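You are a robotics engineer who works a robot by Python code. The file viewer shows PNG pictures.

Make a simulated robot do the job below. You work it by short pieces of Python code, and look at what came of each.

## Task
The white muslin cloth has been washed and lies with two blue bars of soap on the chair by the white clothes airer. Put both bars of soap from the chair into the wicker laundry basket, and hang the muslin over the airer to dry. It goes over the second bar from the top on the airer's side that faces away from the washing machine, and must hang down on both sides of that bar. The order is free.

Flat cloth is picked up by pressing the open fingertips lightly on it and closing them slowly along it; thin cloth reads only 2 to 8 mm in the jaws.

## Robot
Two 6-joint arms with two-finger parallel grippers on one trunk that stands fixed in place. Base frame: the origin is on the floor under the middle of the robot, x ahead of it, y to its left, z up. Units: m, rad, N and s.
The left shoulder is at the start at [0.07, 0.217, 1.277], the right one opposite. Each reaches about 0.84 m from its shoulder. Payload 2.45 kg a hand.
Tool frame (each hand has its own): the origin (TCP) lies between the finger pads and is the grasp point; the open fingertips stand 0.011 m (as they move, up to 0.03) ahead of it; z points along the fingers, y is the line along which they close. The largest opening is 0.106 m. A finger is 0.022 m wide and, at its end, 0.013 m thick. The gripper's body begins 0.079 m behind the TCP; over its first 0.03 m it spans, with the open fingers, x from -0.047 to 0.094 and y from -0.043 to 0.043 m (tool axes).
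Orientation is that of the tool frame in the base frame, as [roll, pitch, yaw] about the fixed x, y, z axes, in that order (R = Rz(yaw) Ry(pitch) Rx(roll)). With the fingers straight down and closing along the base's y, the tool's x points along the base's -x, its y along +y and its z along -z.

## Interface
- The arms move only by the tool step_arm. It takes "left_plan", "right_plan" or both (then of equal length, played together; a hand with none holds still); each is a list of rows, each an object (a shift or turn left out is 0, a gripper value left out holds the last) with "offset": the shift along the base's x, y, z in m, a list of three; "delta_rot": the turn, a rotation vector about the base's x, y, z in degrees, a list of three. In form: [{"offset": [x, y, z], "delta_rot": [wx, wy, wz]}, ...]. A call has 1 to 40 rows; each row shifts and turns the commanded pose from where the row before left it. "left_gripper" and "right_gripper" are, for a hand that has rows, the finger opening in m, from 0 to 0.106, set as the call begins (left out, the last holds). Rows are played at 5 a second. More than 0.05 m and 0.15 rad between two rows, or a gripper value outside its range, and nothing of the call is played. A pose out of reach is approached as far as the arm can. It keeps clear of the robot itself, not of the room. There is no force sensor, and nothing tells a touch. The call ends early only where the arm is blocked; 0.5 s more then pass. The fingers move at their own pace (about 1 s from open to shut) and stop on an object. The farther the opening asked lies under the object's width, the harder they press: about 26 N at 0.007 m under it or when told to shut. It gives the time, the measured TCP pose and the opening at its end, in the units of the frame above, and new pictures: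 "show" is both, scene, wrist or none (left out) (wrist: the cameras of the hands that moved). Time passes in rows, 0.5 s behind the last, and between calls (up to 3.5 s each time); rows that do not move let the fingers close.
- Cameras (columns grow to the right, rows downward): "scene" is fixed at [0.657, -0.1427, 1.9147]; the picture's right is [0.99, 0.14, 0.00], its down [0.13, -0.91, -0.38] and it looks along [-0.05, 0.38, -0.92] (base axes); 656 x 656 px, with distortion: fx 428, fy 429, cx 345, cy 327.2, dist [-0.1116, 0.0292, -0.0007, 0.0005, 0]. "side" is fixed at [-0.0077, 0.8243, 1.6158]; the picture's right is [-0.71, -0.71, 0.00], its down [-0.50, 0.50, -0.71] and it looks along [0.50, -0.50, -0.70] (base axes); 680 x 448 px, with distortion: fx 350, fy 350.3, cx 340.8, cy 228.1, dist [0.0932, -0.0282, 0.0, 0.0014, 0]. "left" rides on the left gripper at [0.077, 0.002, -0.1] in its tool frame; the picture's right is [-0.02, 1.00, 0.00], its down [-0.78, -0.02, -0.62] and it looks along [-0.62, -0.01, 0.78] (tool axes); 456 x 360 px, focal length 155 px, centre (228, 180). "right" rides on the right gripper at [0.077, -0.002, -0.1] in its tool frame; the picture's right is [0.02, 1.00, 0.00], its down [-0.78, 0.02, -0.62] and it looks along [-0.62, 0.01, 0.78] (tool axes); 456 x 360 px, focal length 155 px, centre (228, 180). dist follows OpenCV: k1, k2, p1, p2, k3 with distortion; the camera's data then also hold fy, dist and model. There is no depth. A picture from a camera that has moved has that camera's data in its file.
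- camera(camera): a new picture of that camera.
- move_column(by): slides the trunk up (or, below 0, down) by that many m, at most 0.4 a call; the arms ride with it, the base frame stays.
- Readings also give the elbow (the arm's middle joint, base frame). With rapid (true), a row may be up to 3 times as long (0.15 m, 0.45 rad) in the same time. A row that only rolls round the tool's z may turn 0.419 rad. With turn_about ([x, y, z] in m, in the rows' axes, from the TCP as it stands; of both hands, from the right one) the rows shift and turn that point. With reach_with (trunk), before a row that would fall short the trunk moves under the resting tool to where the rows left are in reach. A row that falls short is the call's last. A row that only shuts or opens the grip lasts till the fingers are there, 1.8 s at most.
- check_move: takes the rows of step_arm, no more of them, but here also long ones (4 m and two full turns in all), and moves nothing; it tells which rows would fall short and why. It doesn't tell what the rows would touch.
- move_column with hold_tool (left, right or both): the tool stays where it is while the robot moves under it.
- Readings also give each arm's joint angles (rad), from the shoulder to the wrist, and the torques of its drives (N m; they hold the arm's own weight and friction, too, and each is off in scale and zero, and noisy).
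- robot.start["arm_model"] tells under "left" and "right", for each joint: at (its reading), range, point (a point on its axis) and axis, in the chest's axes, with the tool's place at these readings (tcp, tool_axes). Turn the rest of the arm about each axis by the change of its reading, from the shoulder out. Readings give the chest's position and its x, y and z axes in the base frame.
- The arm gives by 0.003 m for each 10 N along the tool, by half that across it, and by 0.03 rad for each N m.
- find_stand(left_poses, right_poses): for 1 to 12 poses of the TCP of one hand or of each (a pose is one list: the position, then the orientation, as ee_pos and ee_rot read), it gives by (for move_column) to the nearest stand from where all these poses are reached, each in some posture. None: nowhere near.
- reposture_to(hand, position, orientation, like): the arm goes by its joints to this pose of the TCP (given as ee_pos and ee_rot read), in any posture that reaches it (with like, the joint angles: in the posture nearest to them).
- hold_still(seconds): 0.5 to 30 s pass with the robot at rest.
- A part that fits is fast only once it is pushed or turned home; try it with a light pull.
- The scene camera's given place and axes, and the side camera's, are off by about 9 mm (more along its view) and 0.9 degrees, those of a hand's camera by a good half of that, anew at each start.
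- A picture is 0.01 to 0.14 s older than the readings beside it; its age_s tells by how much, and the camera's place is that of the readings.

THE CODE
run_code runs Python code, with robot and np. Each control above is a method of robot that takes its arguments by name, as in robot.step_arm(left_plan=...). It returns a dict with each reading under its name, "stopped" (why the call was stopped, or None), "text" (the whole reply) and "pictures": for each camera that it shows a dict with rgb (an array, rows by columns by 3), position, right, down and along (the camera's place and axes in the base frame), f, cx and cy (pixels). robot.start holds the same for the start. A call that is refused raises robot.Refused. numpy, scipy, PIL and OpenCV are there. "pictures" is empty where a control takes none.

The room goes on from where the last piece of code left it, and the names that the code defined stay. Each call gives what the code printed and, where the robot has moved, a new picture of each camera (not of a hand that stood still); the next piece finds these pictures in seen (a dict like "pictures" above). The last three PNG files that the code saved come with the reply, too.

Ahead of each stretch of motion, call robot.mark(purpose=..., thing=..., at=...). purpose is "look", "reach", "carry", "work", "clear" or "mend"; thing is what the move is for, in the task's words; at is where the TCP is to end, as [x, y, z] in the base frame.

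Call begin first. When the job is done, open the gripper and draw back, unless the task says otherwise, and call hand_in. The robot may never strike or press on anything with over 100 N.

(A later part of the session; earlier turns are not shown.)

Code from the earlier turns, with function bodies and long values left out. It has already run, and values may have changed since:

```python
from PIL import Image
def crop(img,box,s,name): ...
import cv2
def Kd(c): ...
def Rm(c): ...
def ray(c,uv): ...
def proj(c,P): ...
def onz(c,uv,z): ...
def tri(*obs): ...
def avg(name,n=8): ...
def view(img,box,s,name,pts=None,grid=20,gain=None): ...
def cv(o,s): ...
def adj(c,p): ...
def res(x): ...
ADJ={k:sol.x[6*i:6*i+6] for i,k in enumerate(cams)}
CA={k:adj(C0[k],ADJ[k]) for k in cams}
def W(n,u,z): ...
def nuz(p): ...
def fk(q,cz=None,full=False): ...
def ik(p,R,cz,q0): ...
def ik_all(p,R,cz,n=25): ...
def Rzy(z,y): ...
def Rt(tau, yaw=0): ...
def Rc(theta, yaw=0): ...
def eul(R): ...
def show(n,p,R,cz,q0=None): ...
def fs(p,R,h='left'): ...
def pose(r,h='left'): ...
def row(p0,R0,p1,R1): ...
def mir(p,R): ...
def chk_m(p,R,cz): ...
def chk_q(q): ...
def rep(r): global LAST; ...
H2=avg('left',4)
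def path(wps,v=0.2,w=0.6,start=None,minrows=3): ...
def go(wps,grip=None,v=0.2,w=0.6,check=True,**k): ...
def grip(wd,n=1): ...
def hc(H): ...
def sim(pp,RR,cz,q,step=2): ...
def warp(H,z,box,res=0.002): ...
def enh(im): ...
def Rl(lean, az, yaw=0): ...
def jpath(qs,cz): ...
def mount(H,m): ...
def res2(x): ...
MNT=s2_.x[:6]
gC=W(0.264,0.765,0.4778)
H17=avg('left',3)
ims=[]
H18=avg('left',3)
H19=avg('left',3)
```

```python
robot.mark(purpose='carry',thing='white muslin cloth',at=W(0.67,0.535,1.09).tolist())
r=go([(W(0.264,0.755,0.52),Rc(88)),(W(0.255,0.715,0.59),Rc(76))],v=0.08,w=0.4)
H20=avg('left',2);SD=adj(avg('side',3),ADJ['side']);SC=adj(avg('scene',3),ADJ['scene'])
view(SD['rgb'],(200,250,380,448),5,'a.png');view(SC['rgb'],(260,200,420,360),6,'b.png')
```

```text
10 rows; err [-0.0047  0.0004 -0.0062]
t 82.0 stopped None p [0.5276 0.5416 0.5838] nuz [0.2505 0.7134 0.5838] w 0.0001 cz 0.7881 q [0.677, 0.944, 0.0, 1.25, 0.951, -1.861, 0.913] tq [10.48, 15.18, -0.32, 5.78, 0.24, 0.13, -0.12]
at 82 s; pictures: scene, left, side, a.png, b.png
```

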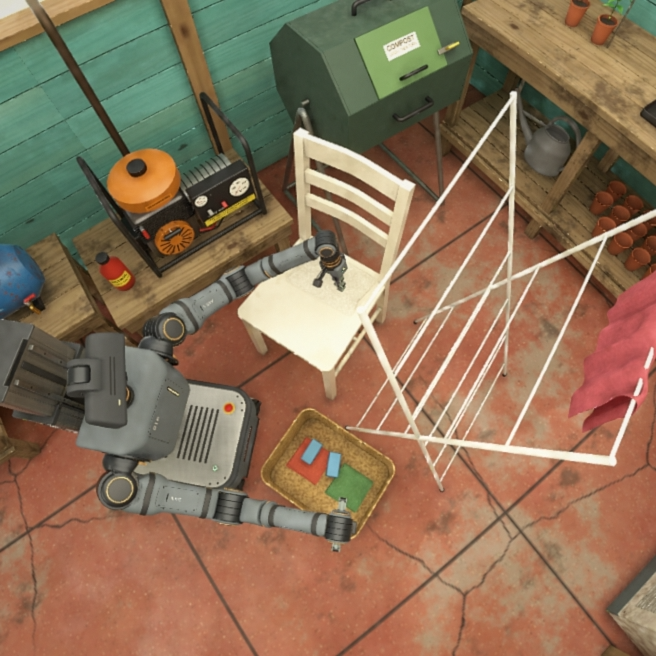

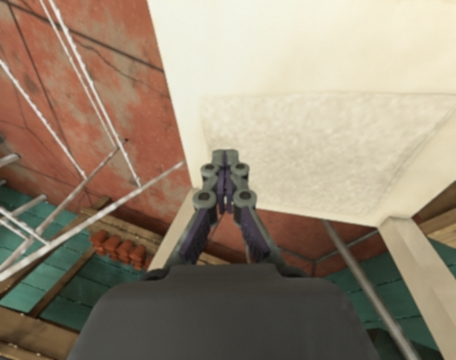

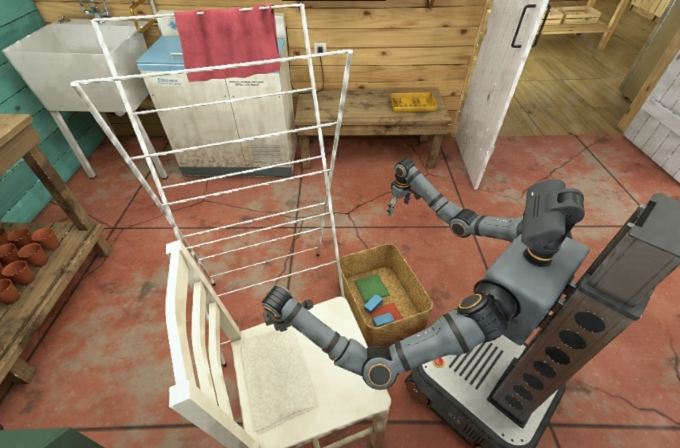

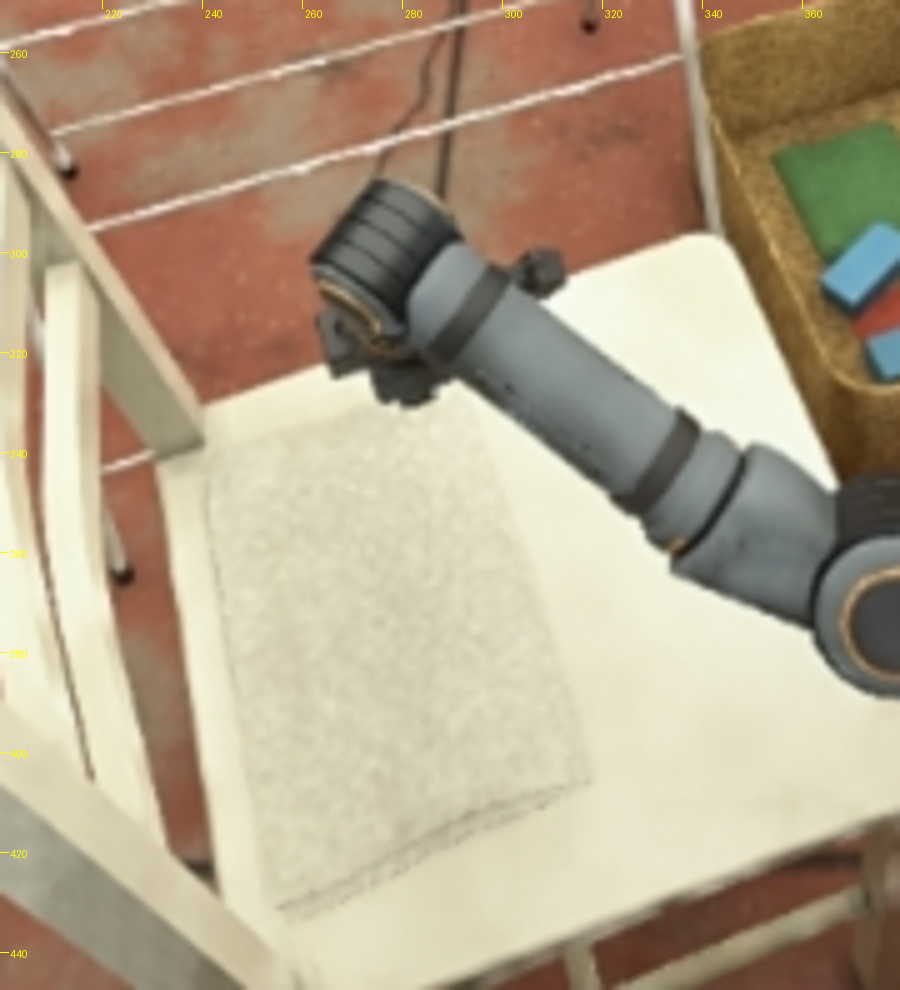

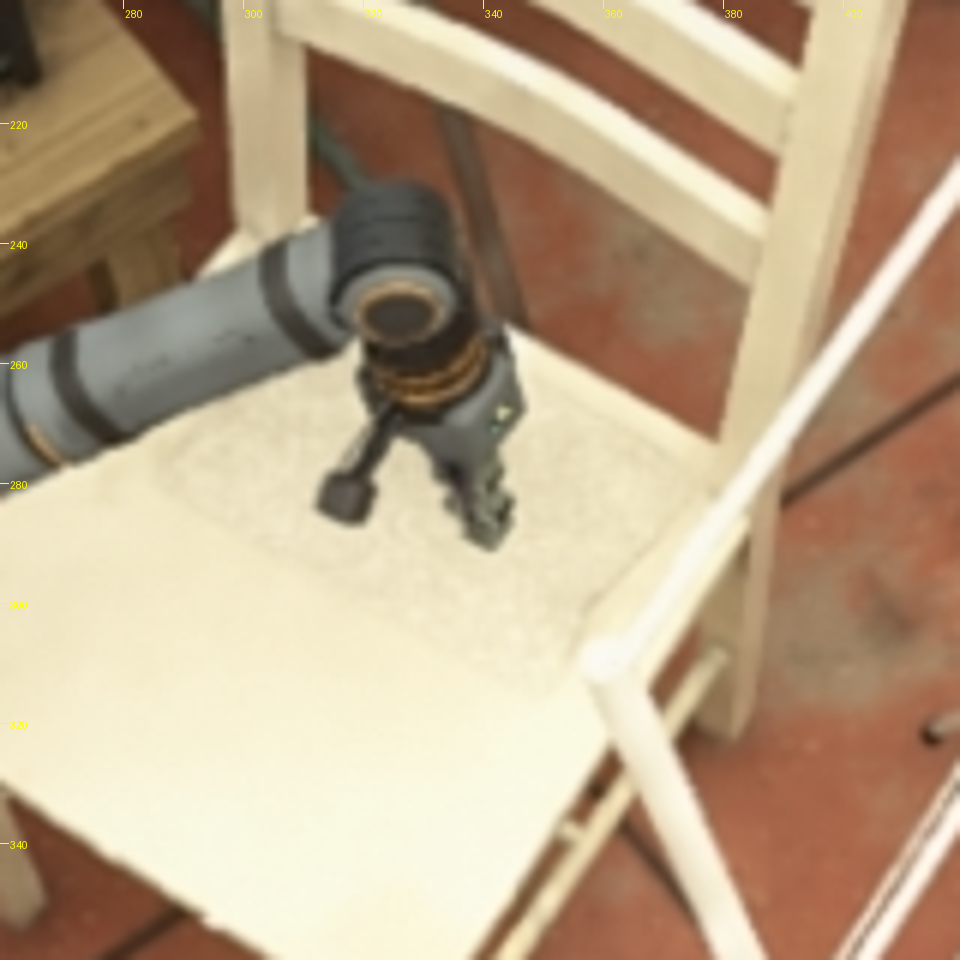

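```python
H20=avg('left',12);SD=adj(avg('side',16),ADJ['side']);SC=adj(avg('scene',16),ADJ['scene'])
def loc(img,k=4,s=12):
    g=img.astype(float).mean(2); g=g-cv2.medianBlur(img.mean(2).astype(np.uint8),2*s+1); return np.repeat(np.clip(150+g*k,0,255).astype(np.uint8)[...,None],3,2)
view(loc(SD['rgb']),(225,310,335,448),8,'a.png')
view(loc(H20['rgb'],5),(180,70,456,240),4.4,'b.png')
view(loc(H17['rgb'],5),(100,0,456,240),3.4,'c.png')
```

```text
at 82 s; pictures: a.png, b.png, c.png
```

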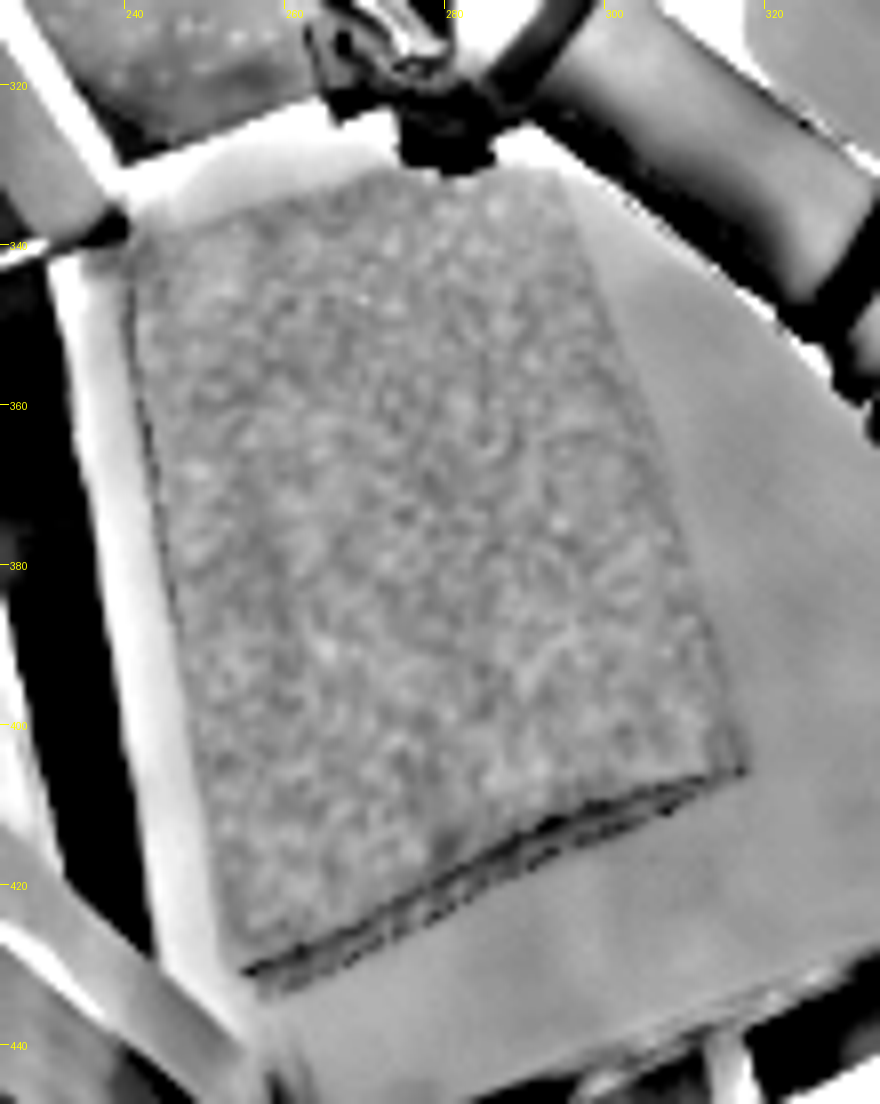

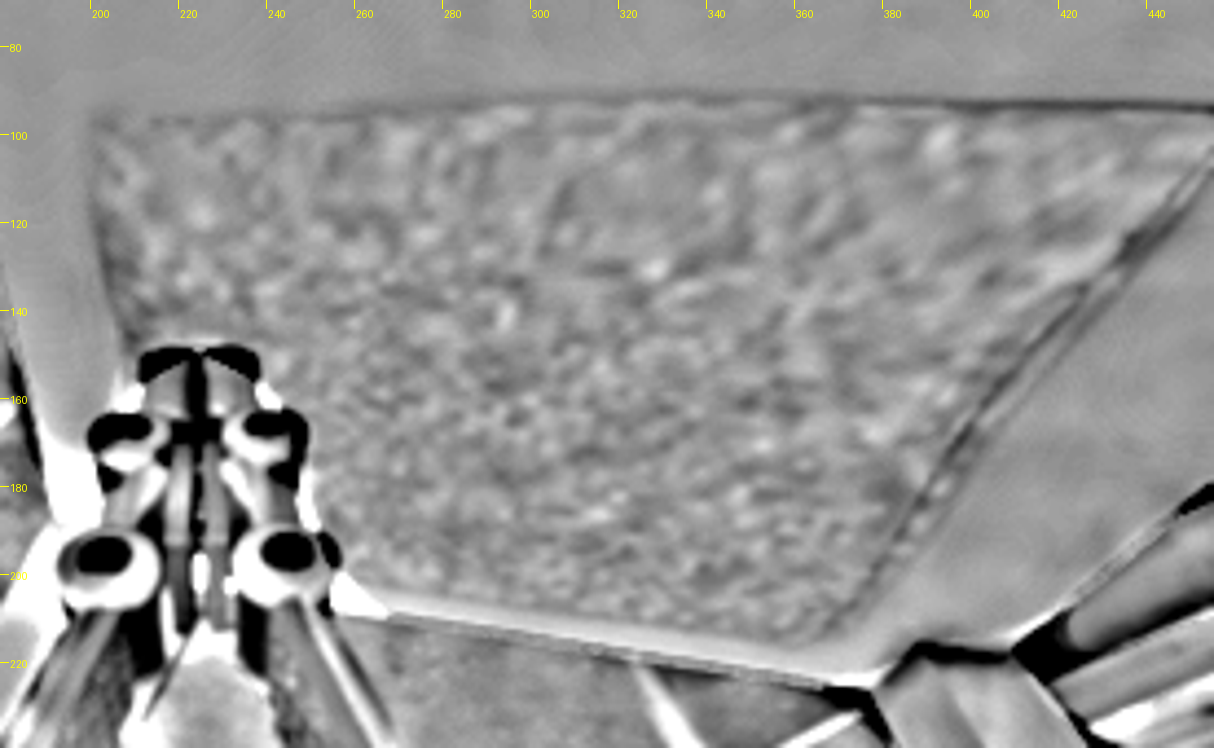

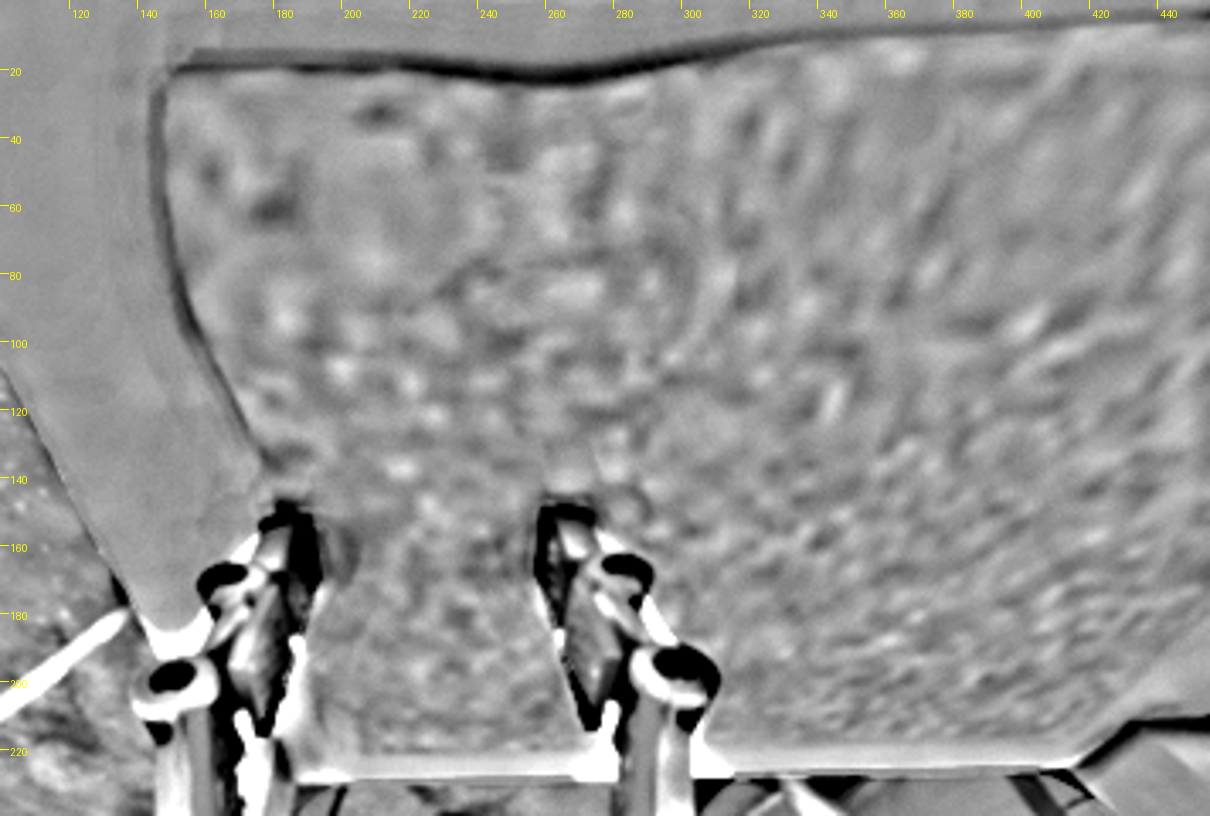

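```python
def loc2(img,k=6,s=10):
    g=img.astype(float).mean(2); m=(g>150).astype(float); bg=cv2.GaussianBlur(g*m,(0,0),s)/np.maximum(cv2.GaussianBlur(m,(0,0),s),1e-3)
    return np.repeat(np.clip(140+(g-bg)*k,0,255).astype(np.uint8)[...,None],3,2)
view(loc2(H18['rgb'],9),(100,0,456,240),3.4,'a.png')
view(loc2(H19['rgb'],9),(100,0,456,240),3.4,'b.png')
view(loc2(SC['rgb'],12),(275,230,390,330),9,'c.png')
```

```text
at 82 s; pictures: a.png, b.png, c.png
```

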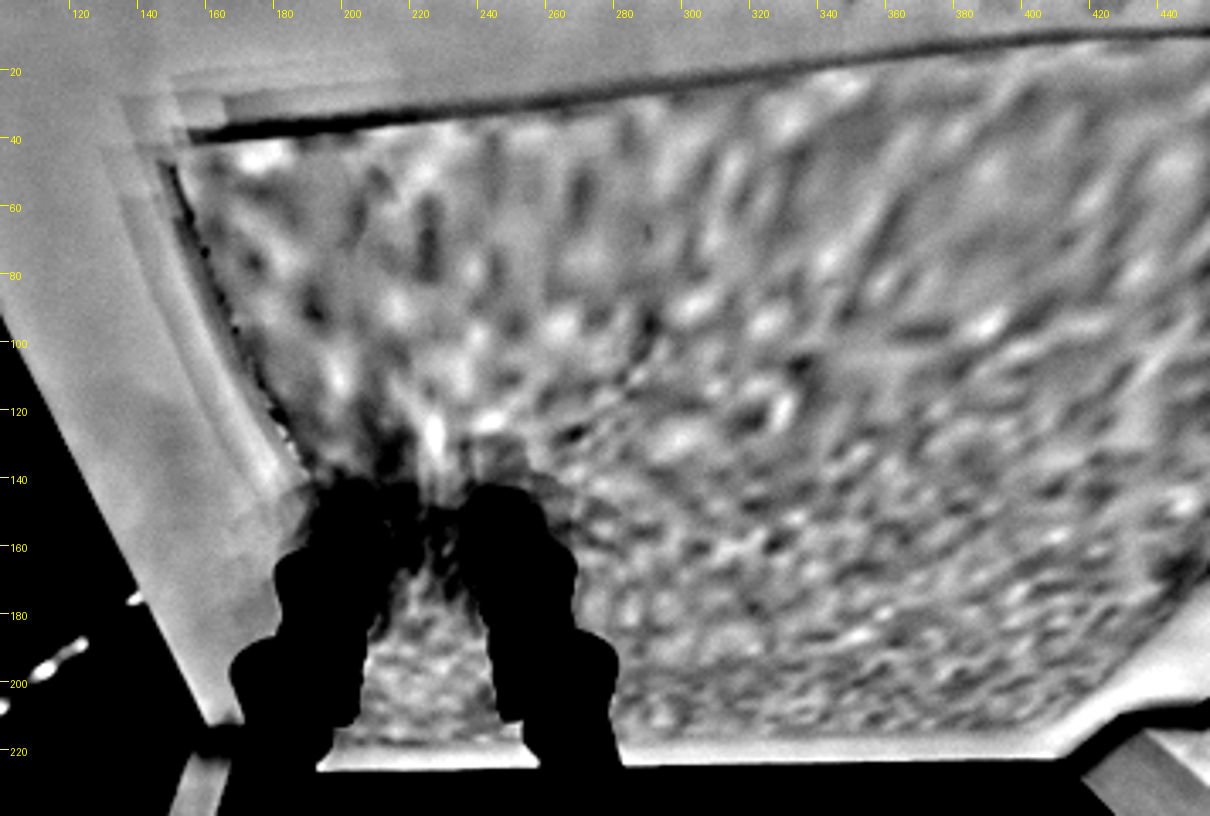

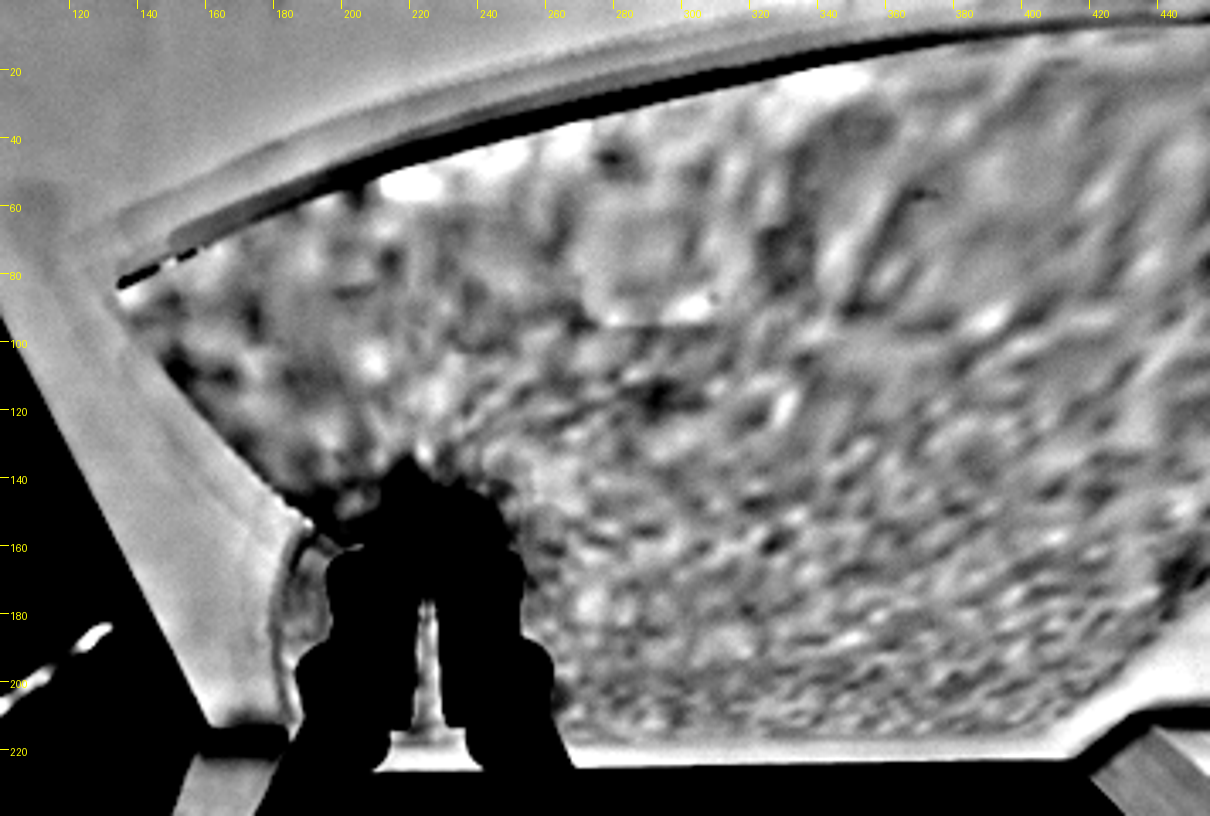

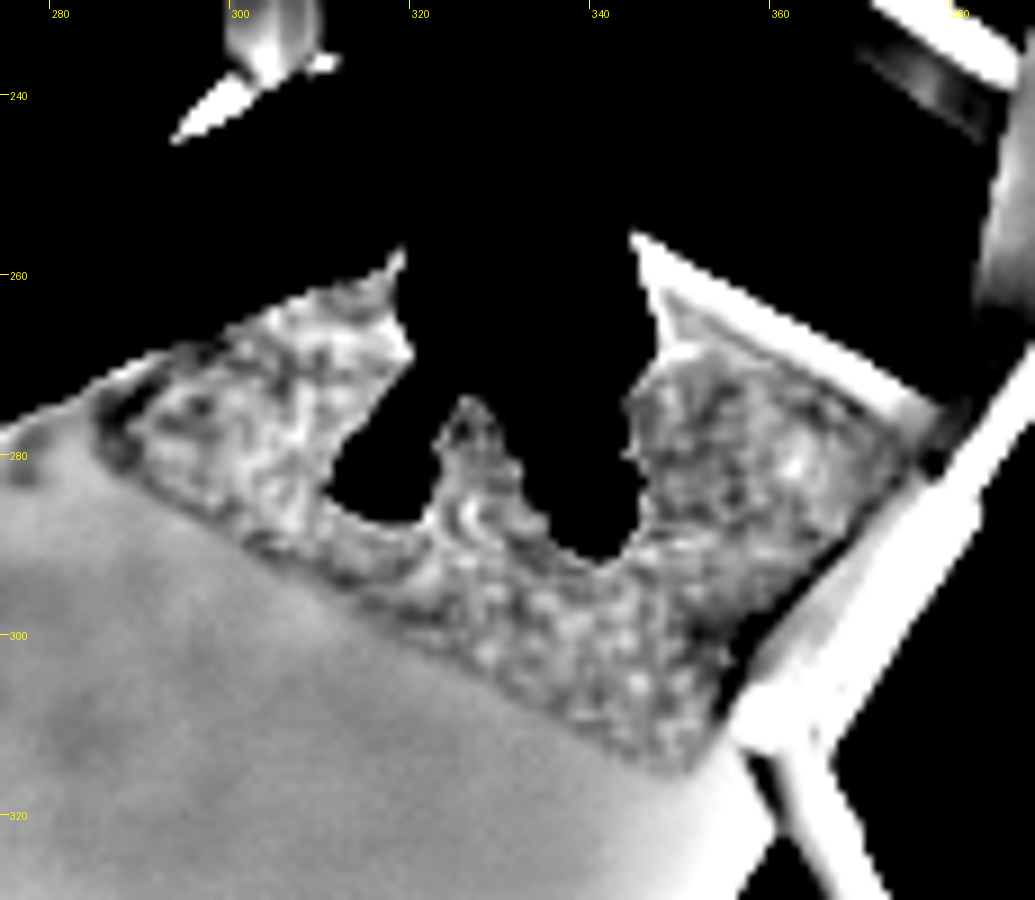

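```python
box=(-0.04,0.38,0.62,0.92)
ims=[]
for H in (mount(H20,MNT),SD,mount(H2,MNT),CA['side']):
    w=loc2(warp(H,0.455,box,0.001),9,25)
    for n_ in np.arange(0,0.38,0.05): cv2.line(w,(int((n_-box[0])*1000),0),(int((n_-box[0])*1000),10),(255,0,0)); cv2.putText(w,'%.2f'%n_,(int((n_-box[0])*1000)-12,22),0,0.33,(255,0,0))
    for u_ in np.arange(0.65,0.91,0.05): cv2.line(w,(0,int((u_-box[2])*1000)),(10,int((u_-box[2])*1000)),(255,0,0)); cv2.putText(w,'%.2f'%u_,(12,int((u_-box[2])*1000)+4),0,0.33,(255,0,0))
    ims.append(w)
im=Image.fromarray(np.vstack([np.hstack(ims[:2]),np.hstack(ims[2:])])); im.resize((int(im.width*1.6),int(im.height*1.6)),Image.BICUBIC).save('a.png')
cz=LAST['chest position'][2]
wps=[(W(0.20,0.755,0.545),Rt(4,40)),(W(0.165,0.785,0.50),Rt(0))]
rows,pp,RR=path(wps,v=0.12,w=0.6); print(len(rows)); sim(pp,RR,cz,LAST['left_joint angles'])
print(ik(W(0.165,0.785,0.463),Rt(0),cz,[1,0.8,0,0.7,0.4,-1.7,-0.8]))
print(robot.check_move(left_plan=rows+[{'offset':[0,0,-0.038]}])['text'])
```

```text
16
0 [0.251 0.713 0.584] [ 0.68  0.94  0.    1.24  0.94 -1.86  0.91] 0.0 elb [-0.01  0.5   0.67] wr [0.201 0.715 0.795]
2 [0.243 0.719 0.58 ] [ 0.7   0.93  0.    1.21  0.91 -1.88  0.75] 0.0 elb [-0.    0.5   0.67] wr [0.199 0.721 0.792]
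4 [0.23  0.73  0.571] [ 0.71  0.92  0.    1.15  0.85 -1.89  0.48] 0.0 elb [-0.    0.5   0.67] wr [0.196 0.731 0.785]
6 [0.218 0.74  0.561] [ 0.72  0.92  0.    1.11  0.79 -1.89  0.22] 0.0 elb [0.   0.5  0.67] wr [0.193 0.739 0.777]
8 [0.205 0.751 0.55 ] [ 0.71  0.92  0.    1.09  0.74 -1.87 -0.04] 0.0 elb [-0.    0.5   0.67] wr [0.19  0.744 0.767]
10 [0.193 0.761 0.538] [ 0.71  0.92  0.    1.03  0.71 -1.85 -0.3 ] 0.0 elb [-0.    0.5   0.67] wr [0.183 0.753 0.755]
12 [0.182 0.77  0.524] [ 0.73  0.92  0.    0.95  0.68 -1.82 -0.59] 0.0 elb [0.   0.5  0.67] wr [0.175 0.766 0.741]
14 [0.171 0.78  0.509] [ 0.77  0.9   0.    0.85  0.63 -1.79 -0.87] 0.0 elb [0.01 0.5  0.68] wr [0.168 0.779 0.726]
16 [0.165 0.785 0.5  ] [ 0.79  0.89  0.    0.79  0.59 -1.77 -1.03] 0.0 elb [0.01 0.5  0.68] wr [0.165 0.785 0.717]
(array([ 0.7619,  0.8668,  0.    ,  0.7261,  0.5881, -1.6791, -1.0451]), np.float64(2.753543751148821e-12))
every row is in reach
at 82 s; pictures: scene, side, a.png
```

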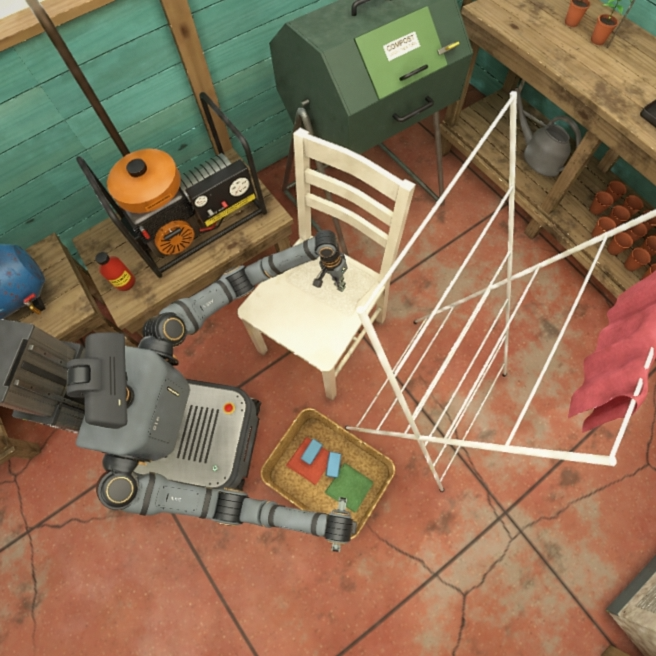

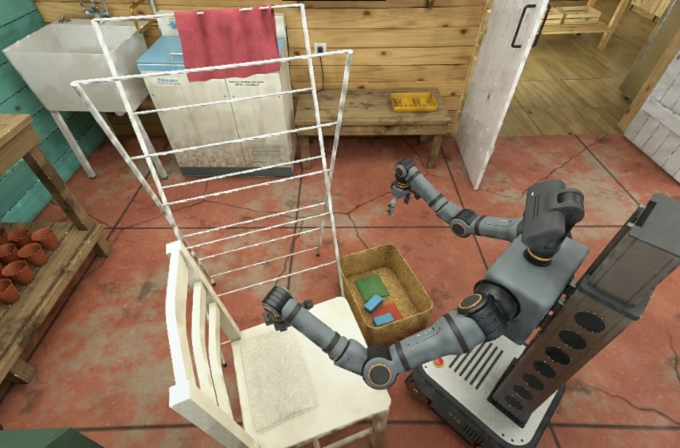

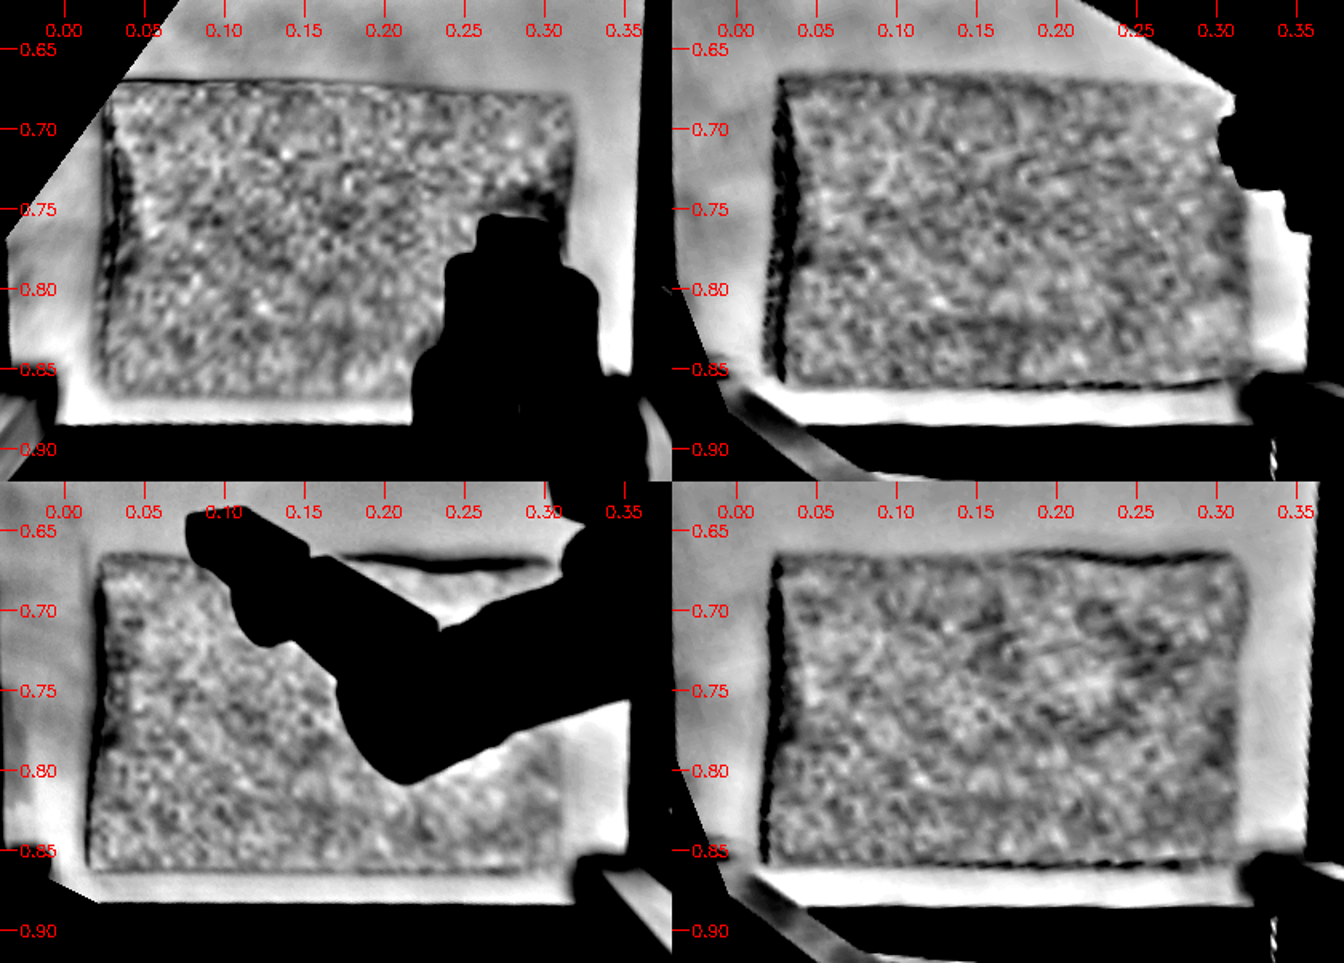

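```python
def ext(w): s=(w-0.03)/0.095; return 0.030-0.0475*(1-np.sqrt(1-s*s))
zc=0.4568+ext(0.106)-0.005
gC=W(0.17,0.786,zc)
robot.mark(purpose='mend',thing='white muslin cloth',at=gC.tolist())
wps=[(W(0.202,0.755,0.545),Rt(4,40)),(W(0.17,0.786,0.495),Rt(0))]
rows,pp,RR=path(wps,v=0.12,w=0.6)
d=0.495-zc
rows+=[{'offset':[0,0,-d*f]} for f in (0.24,0.24,0.2,0.16,0.1,0.06)]
print(robot.check_move(left_plan=rows)['text'])
r=robot.step_arm(left_plan=rows,left_gripper=0.106); rep(r); print(zc)
H21=avg('left',3)
view(H21['rgb'],(40,0,420,280),3,'a.png')
```

```text
every row is in reach
t 86.8 stopped None p [0.4876 0.6428 0.4674] nuz [0.1716 0.7883 0.4674] w 0.1065 cz 0.789 q [0.812, 0.853, 0.0, 0.686, 0.557, -1.677, -1.056] tq [8.38, 9.21, -0.26, 4.4, 0.28, 0.21, -0.18]
0.4628
at 87 s; pictures: scene, left, side, a.png
```

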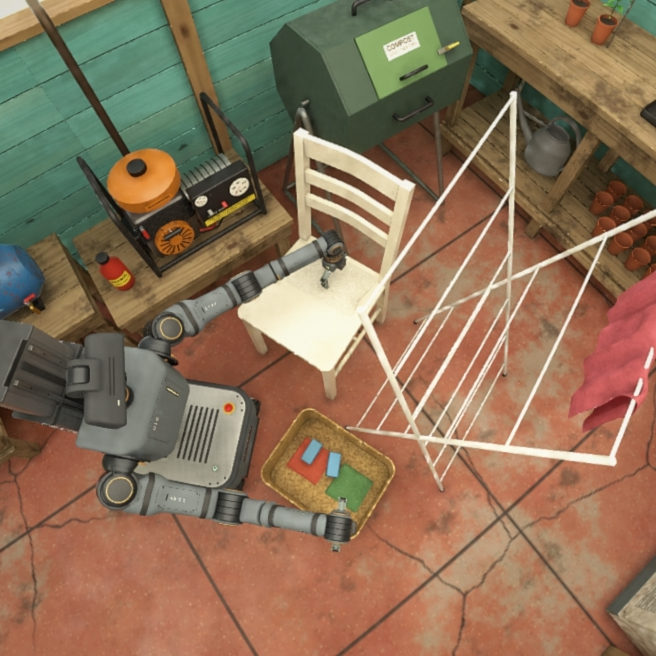

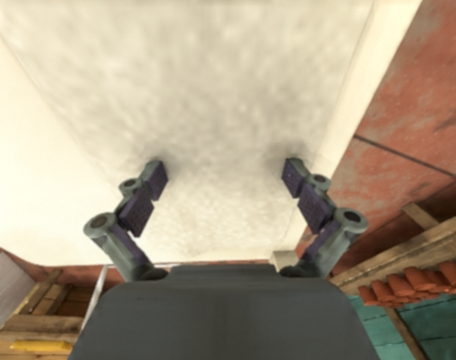

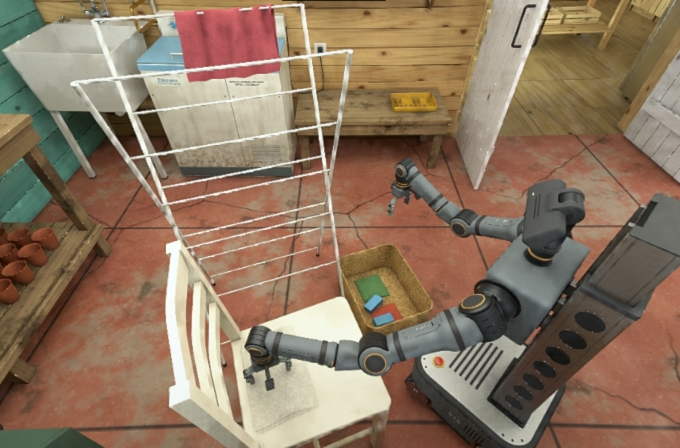

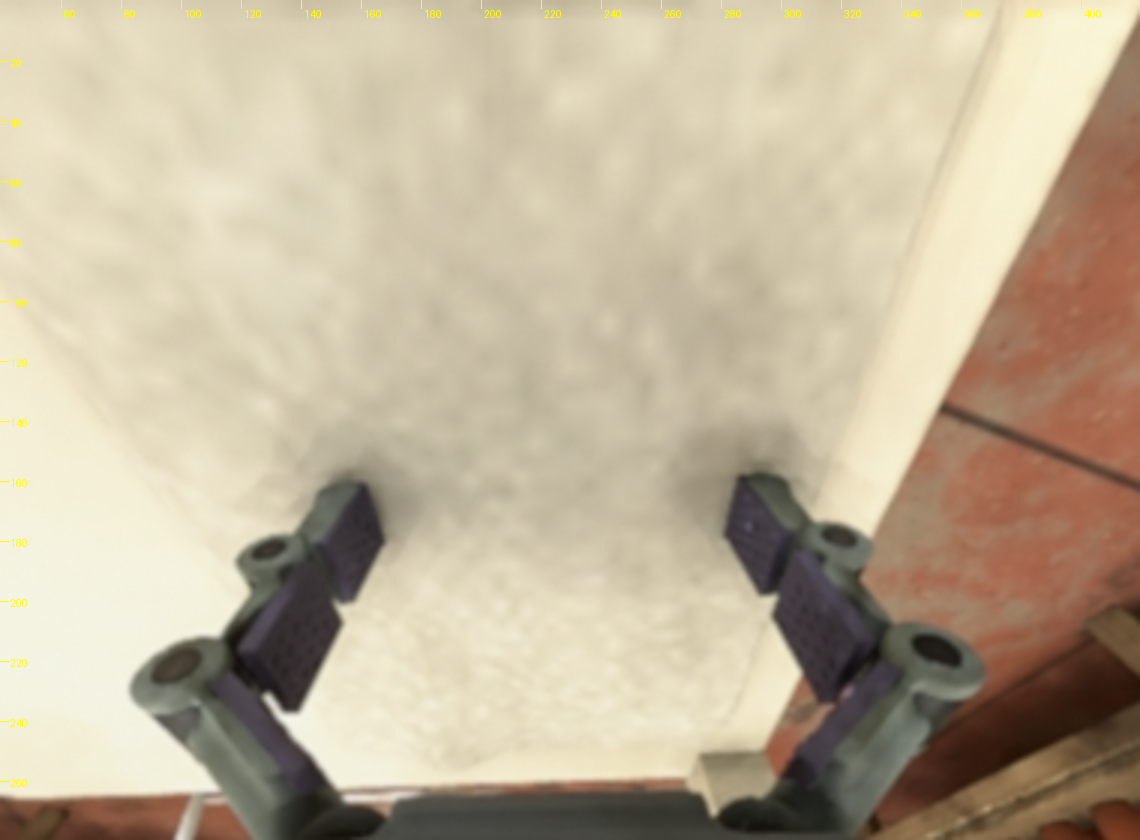

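```python
robot.mark(purpose='reach',thing='white muslin cloth',at=W(0.171,0.788,0.485).tolist())
w0=0.106; pics=[]
for wd in (0.095,0.083,0.069,0.053,0.036):
    dz=float(ext(wd)-ext(w0))-0.0002; w0=wd
    r=robot.step_arm(left_plan=[{'offset':[0,0,dz]}],left_gripper=wd,show='wrist'); rep(r); pics.append(r['pictures']['left']['rgb'])
H22=avg('left',3)
view(H22['rgb'],(40,0,420,280),3,'a.png'); view(loc2(H22['rgb'],7),(40,0,420,280),3,'b.png')
Image.fromarray(np.vstack([np.hstack(pics[:2]),np.hstack(pics[2:4])])).resize((1368,1080)).save('c.png')
```

```text
t 87.7 stopped None p [0.4881 0.6428 0.4725] nuz [0.1721 0.7886 0.4725] w 0.0964 cz 0.7889 q [0.803, 0.86, 0.0, 0.714, 0.564, -1.691, -1.051] tq [7.58, 11.11, 0.09, 4.91, 0.39, -0.26, -0.03]
t 88.3 stopped None p [0.4876 0.642  0.4776] nuz [0.172  0.7876 0.4776] w 0.0851 cz 0.7889 q [0.806, 0.862, 0.0, 0.723, 0.564, -1.702, -1.049] tq [7.29, 11.11, 0.04, 4.6, 0.36, -0.56, -0.04]
t 88.9 stopped None p [0.4888 0.6428 0.4836] nuz [0.1727 0.7889 0.4836] w 0.0693 cz 0.789 q [0.813, 0.866, 0.0, 0.724, 0.564, -1.71, -1.051] tq [6.74, 10.79, 0.31, 3.24, -0.11, -0.59, -0.06]
t 89.9 stopped None p [0.4873 0.6417 0.4864] nuz [0.1718 0.7872 0.4864] w 0.046 cz 0.789 q [0.808, 0.871, 0.0, 0.738, 0.572, -1.721, -1.045] tq [6.39, 9.39, 0.18, 3.4, 0.08, -0.21, -0.09]
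t 90.7 stopped None p [0.4874 0.6426 0.4877] nuz [0.1715 0.7881 0.4877] w 0.0359 cz 0.789 q [0.815, 0.869, 0.0, 0.735, 0.56, -1.723, -1.047] tq [6.35, 7.93, 0.07, 2.89, 0.31, -0.67, -0.06]
at 91 s; pictures: scene, left, side, a.png, b.png, c.png
```

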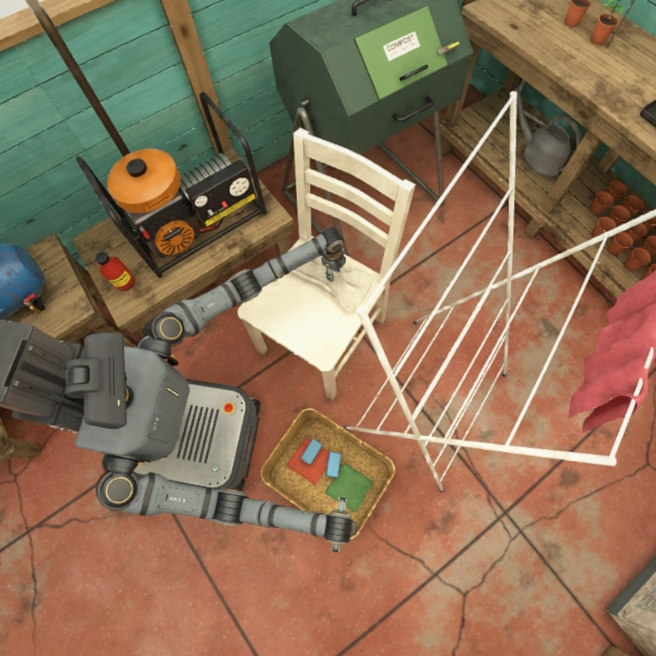

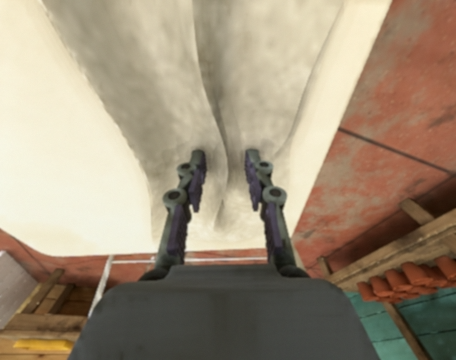

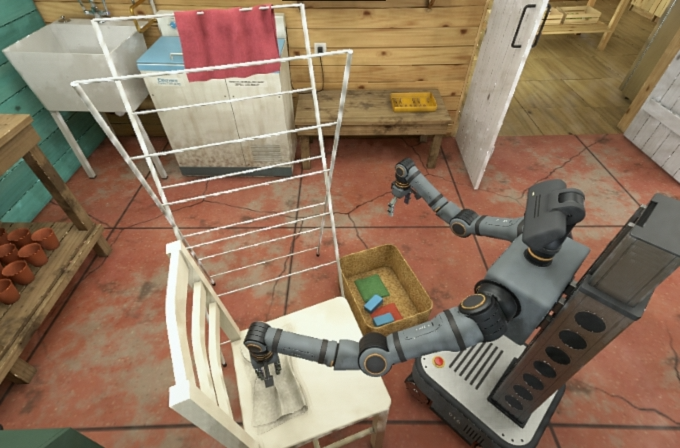

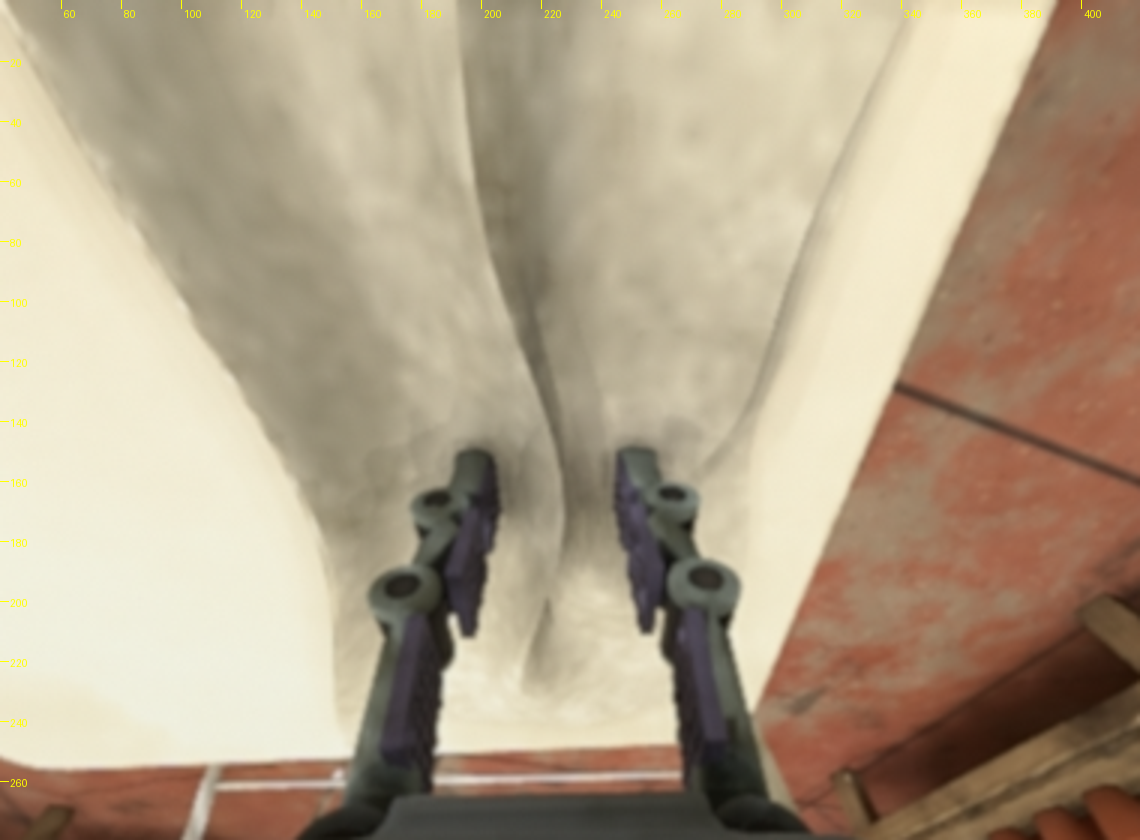

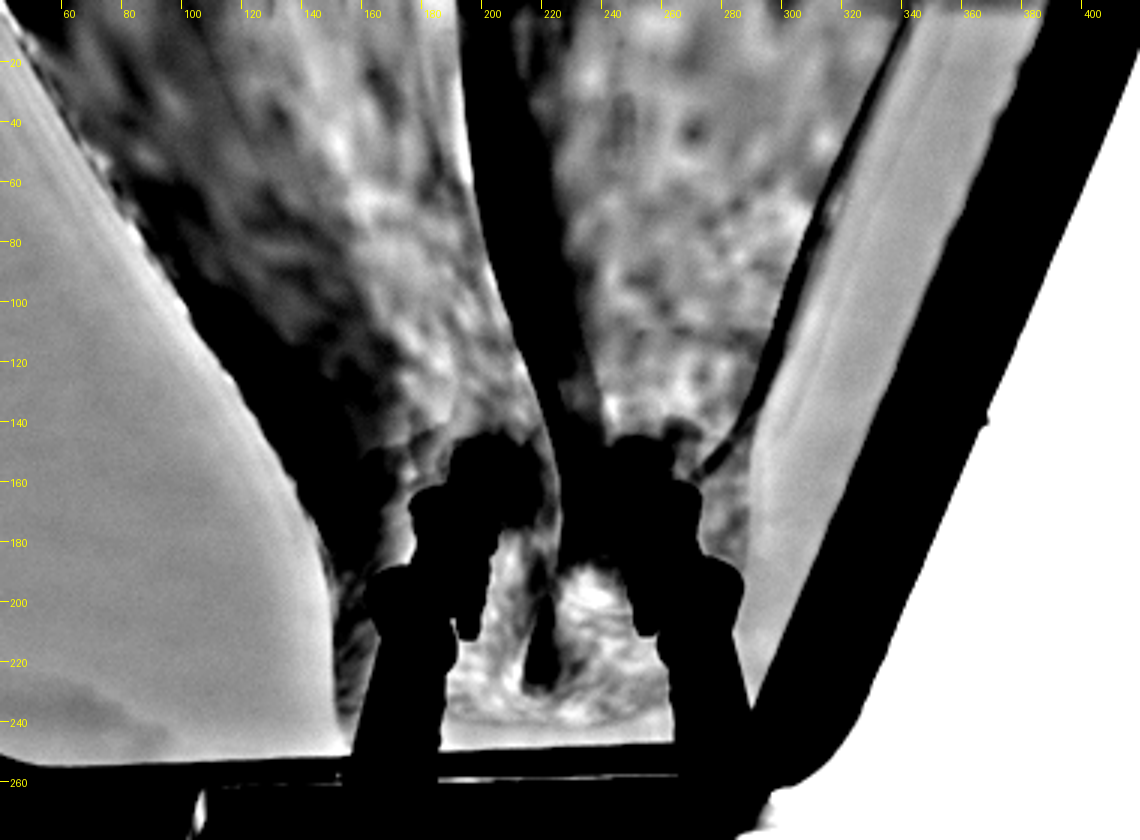

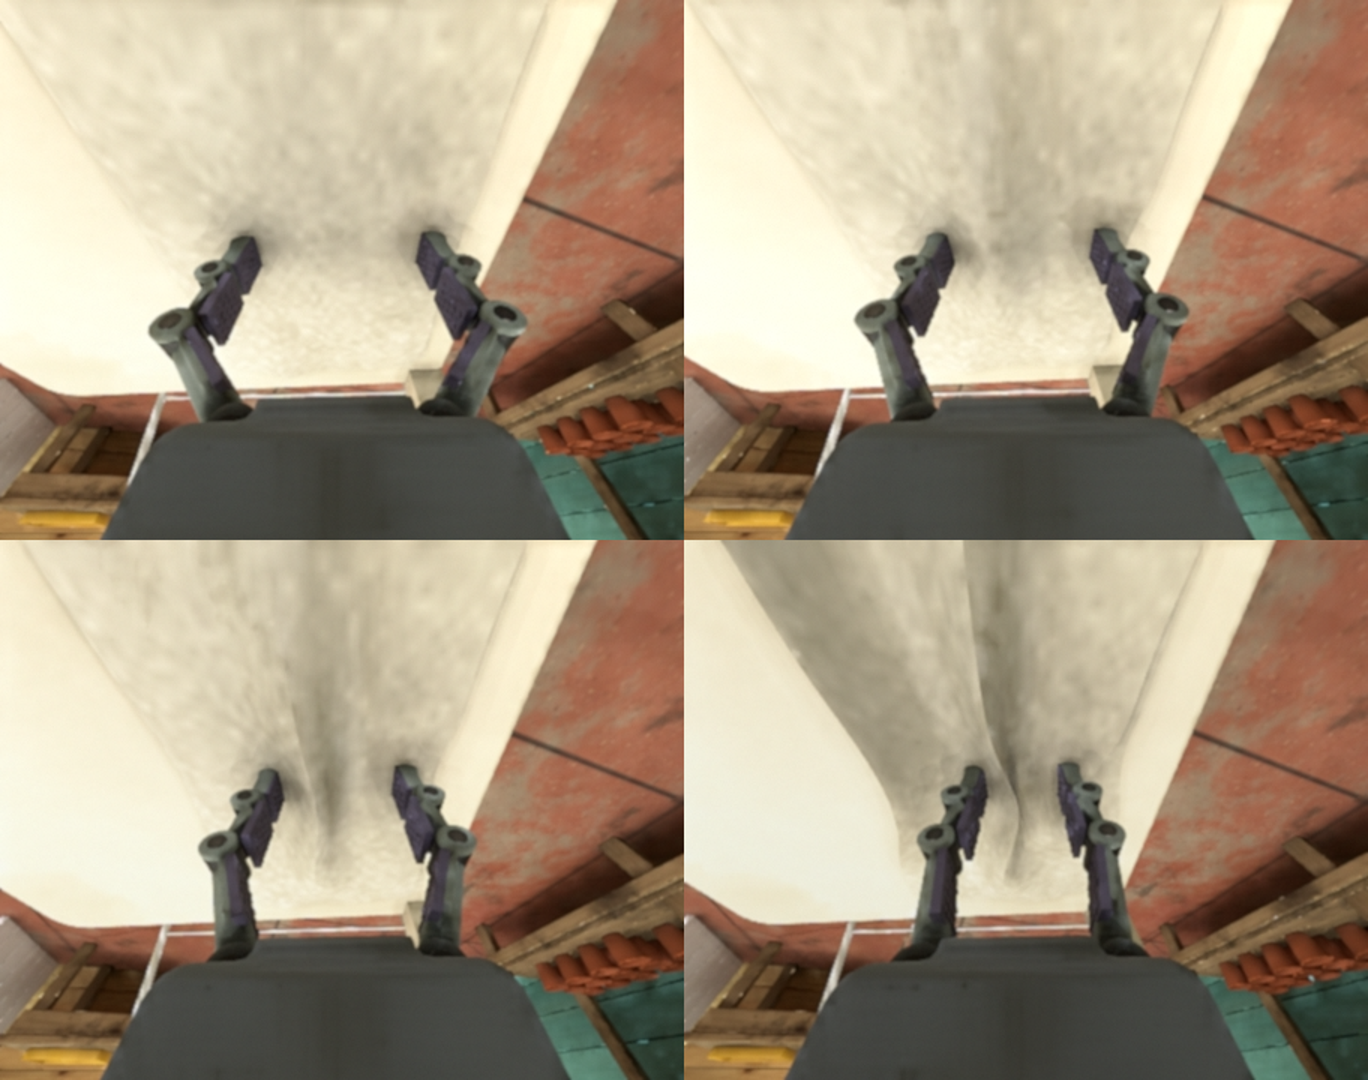

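```python
for wd,n,dz in ((0.02,1,-0.0005),(0.0,3,-0.002)):
    r=robot.step_arm(left_plan=[{'offset':[0,0,dz]}]+[{'offset':[0,0,0]}]*(n-1),left_gripper=wd); rep(r)
H23=avg('left',3);SD=adj(avg('side',4),ADJ['side']);SC=adj(avg('scene',4),ADJ['scene'])
view(H23['rgb'],(80,0,380,280),3.6,'a.png');view(SD['rgb'],(225,310,335,448),7,'b.png',gain=(60,255));view(SC['rgb'],(275,220,390,330),8,'c.png',gain=(60,255))
```

```text
t 91.5 stopped None p [0.4867 0.6422 0.4862] nuz [0.1711 0.7874 0.4862] w 0.024 cz 0.7889 q [0.822, 0.867, 0.0, 0.726, 0.559, -1.726, -1.049] tq [6.64, 7.69, -0.2, 3.45, 0.35, -0.52, -0.04]
t 92.4 stopped None p [0.4869 0.6413 0.487 ] nuz [0.1716 0.7867 0.487 ] w 0.0203 cz 0.789 q [0.82, 0.867, 0.0, 0.724, 0.564, -1.724, -1.049] tq [5.28, 8.08, 0.13, 3.26, 0.23, 0.27, -0.02]
at 92 s; pictures: scene, left, side, a.png, b.png, c.png
```

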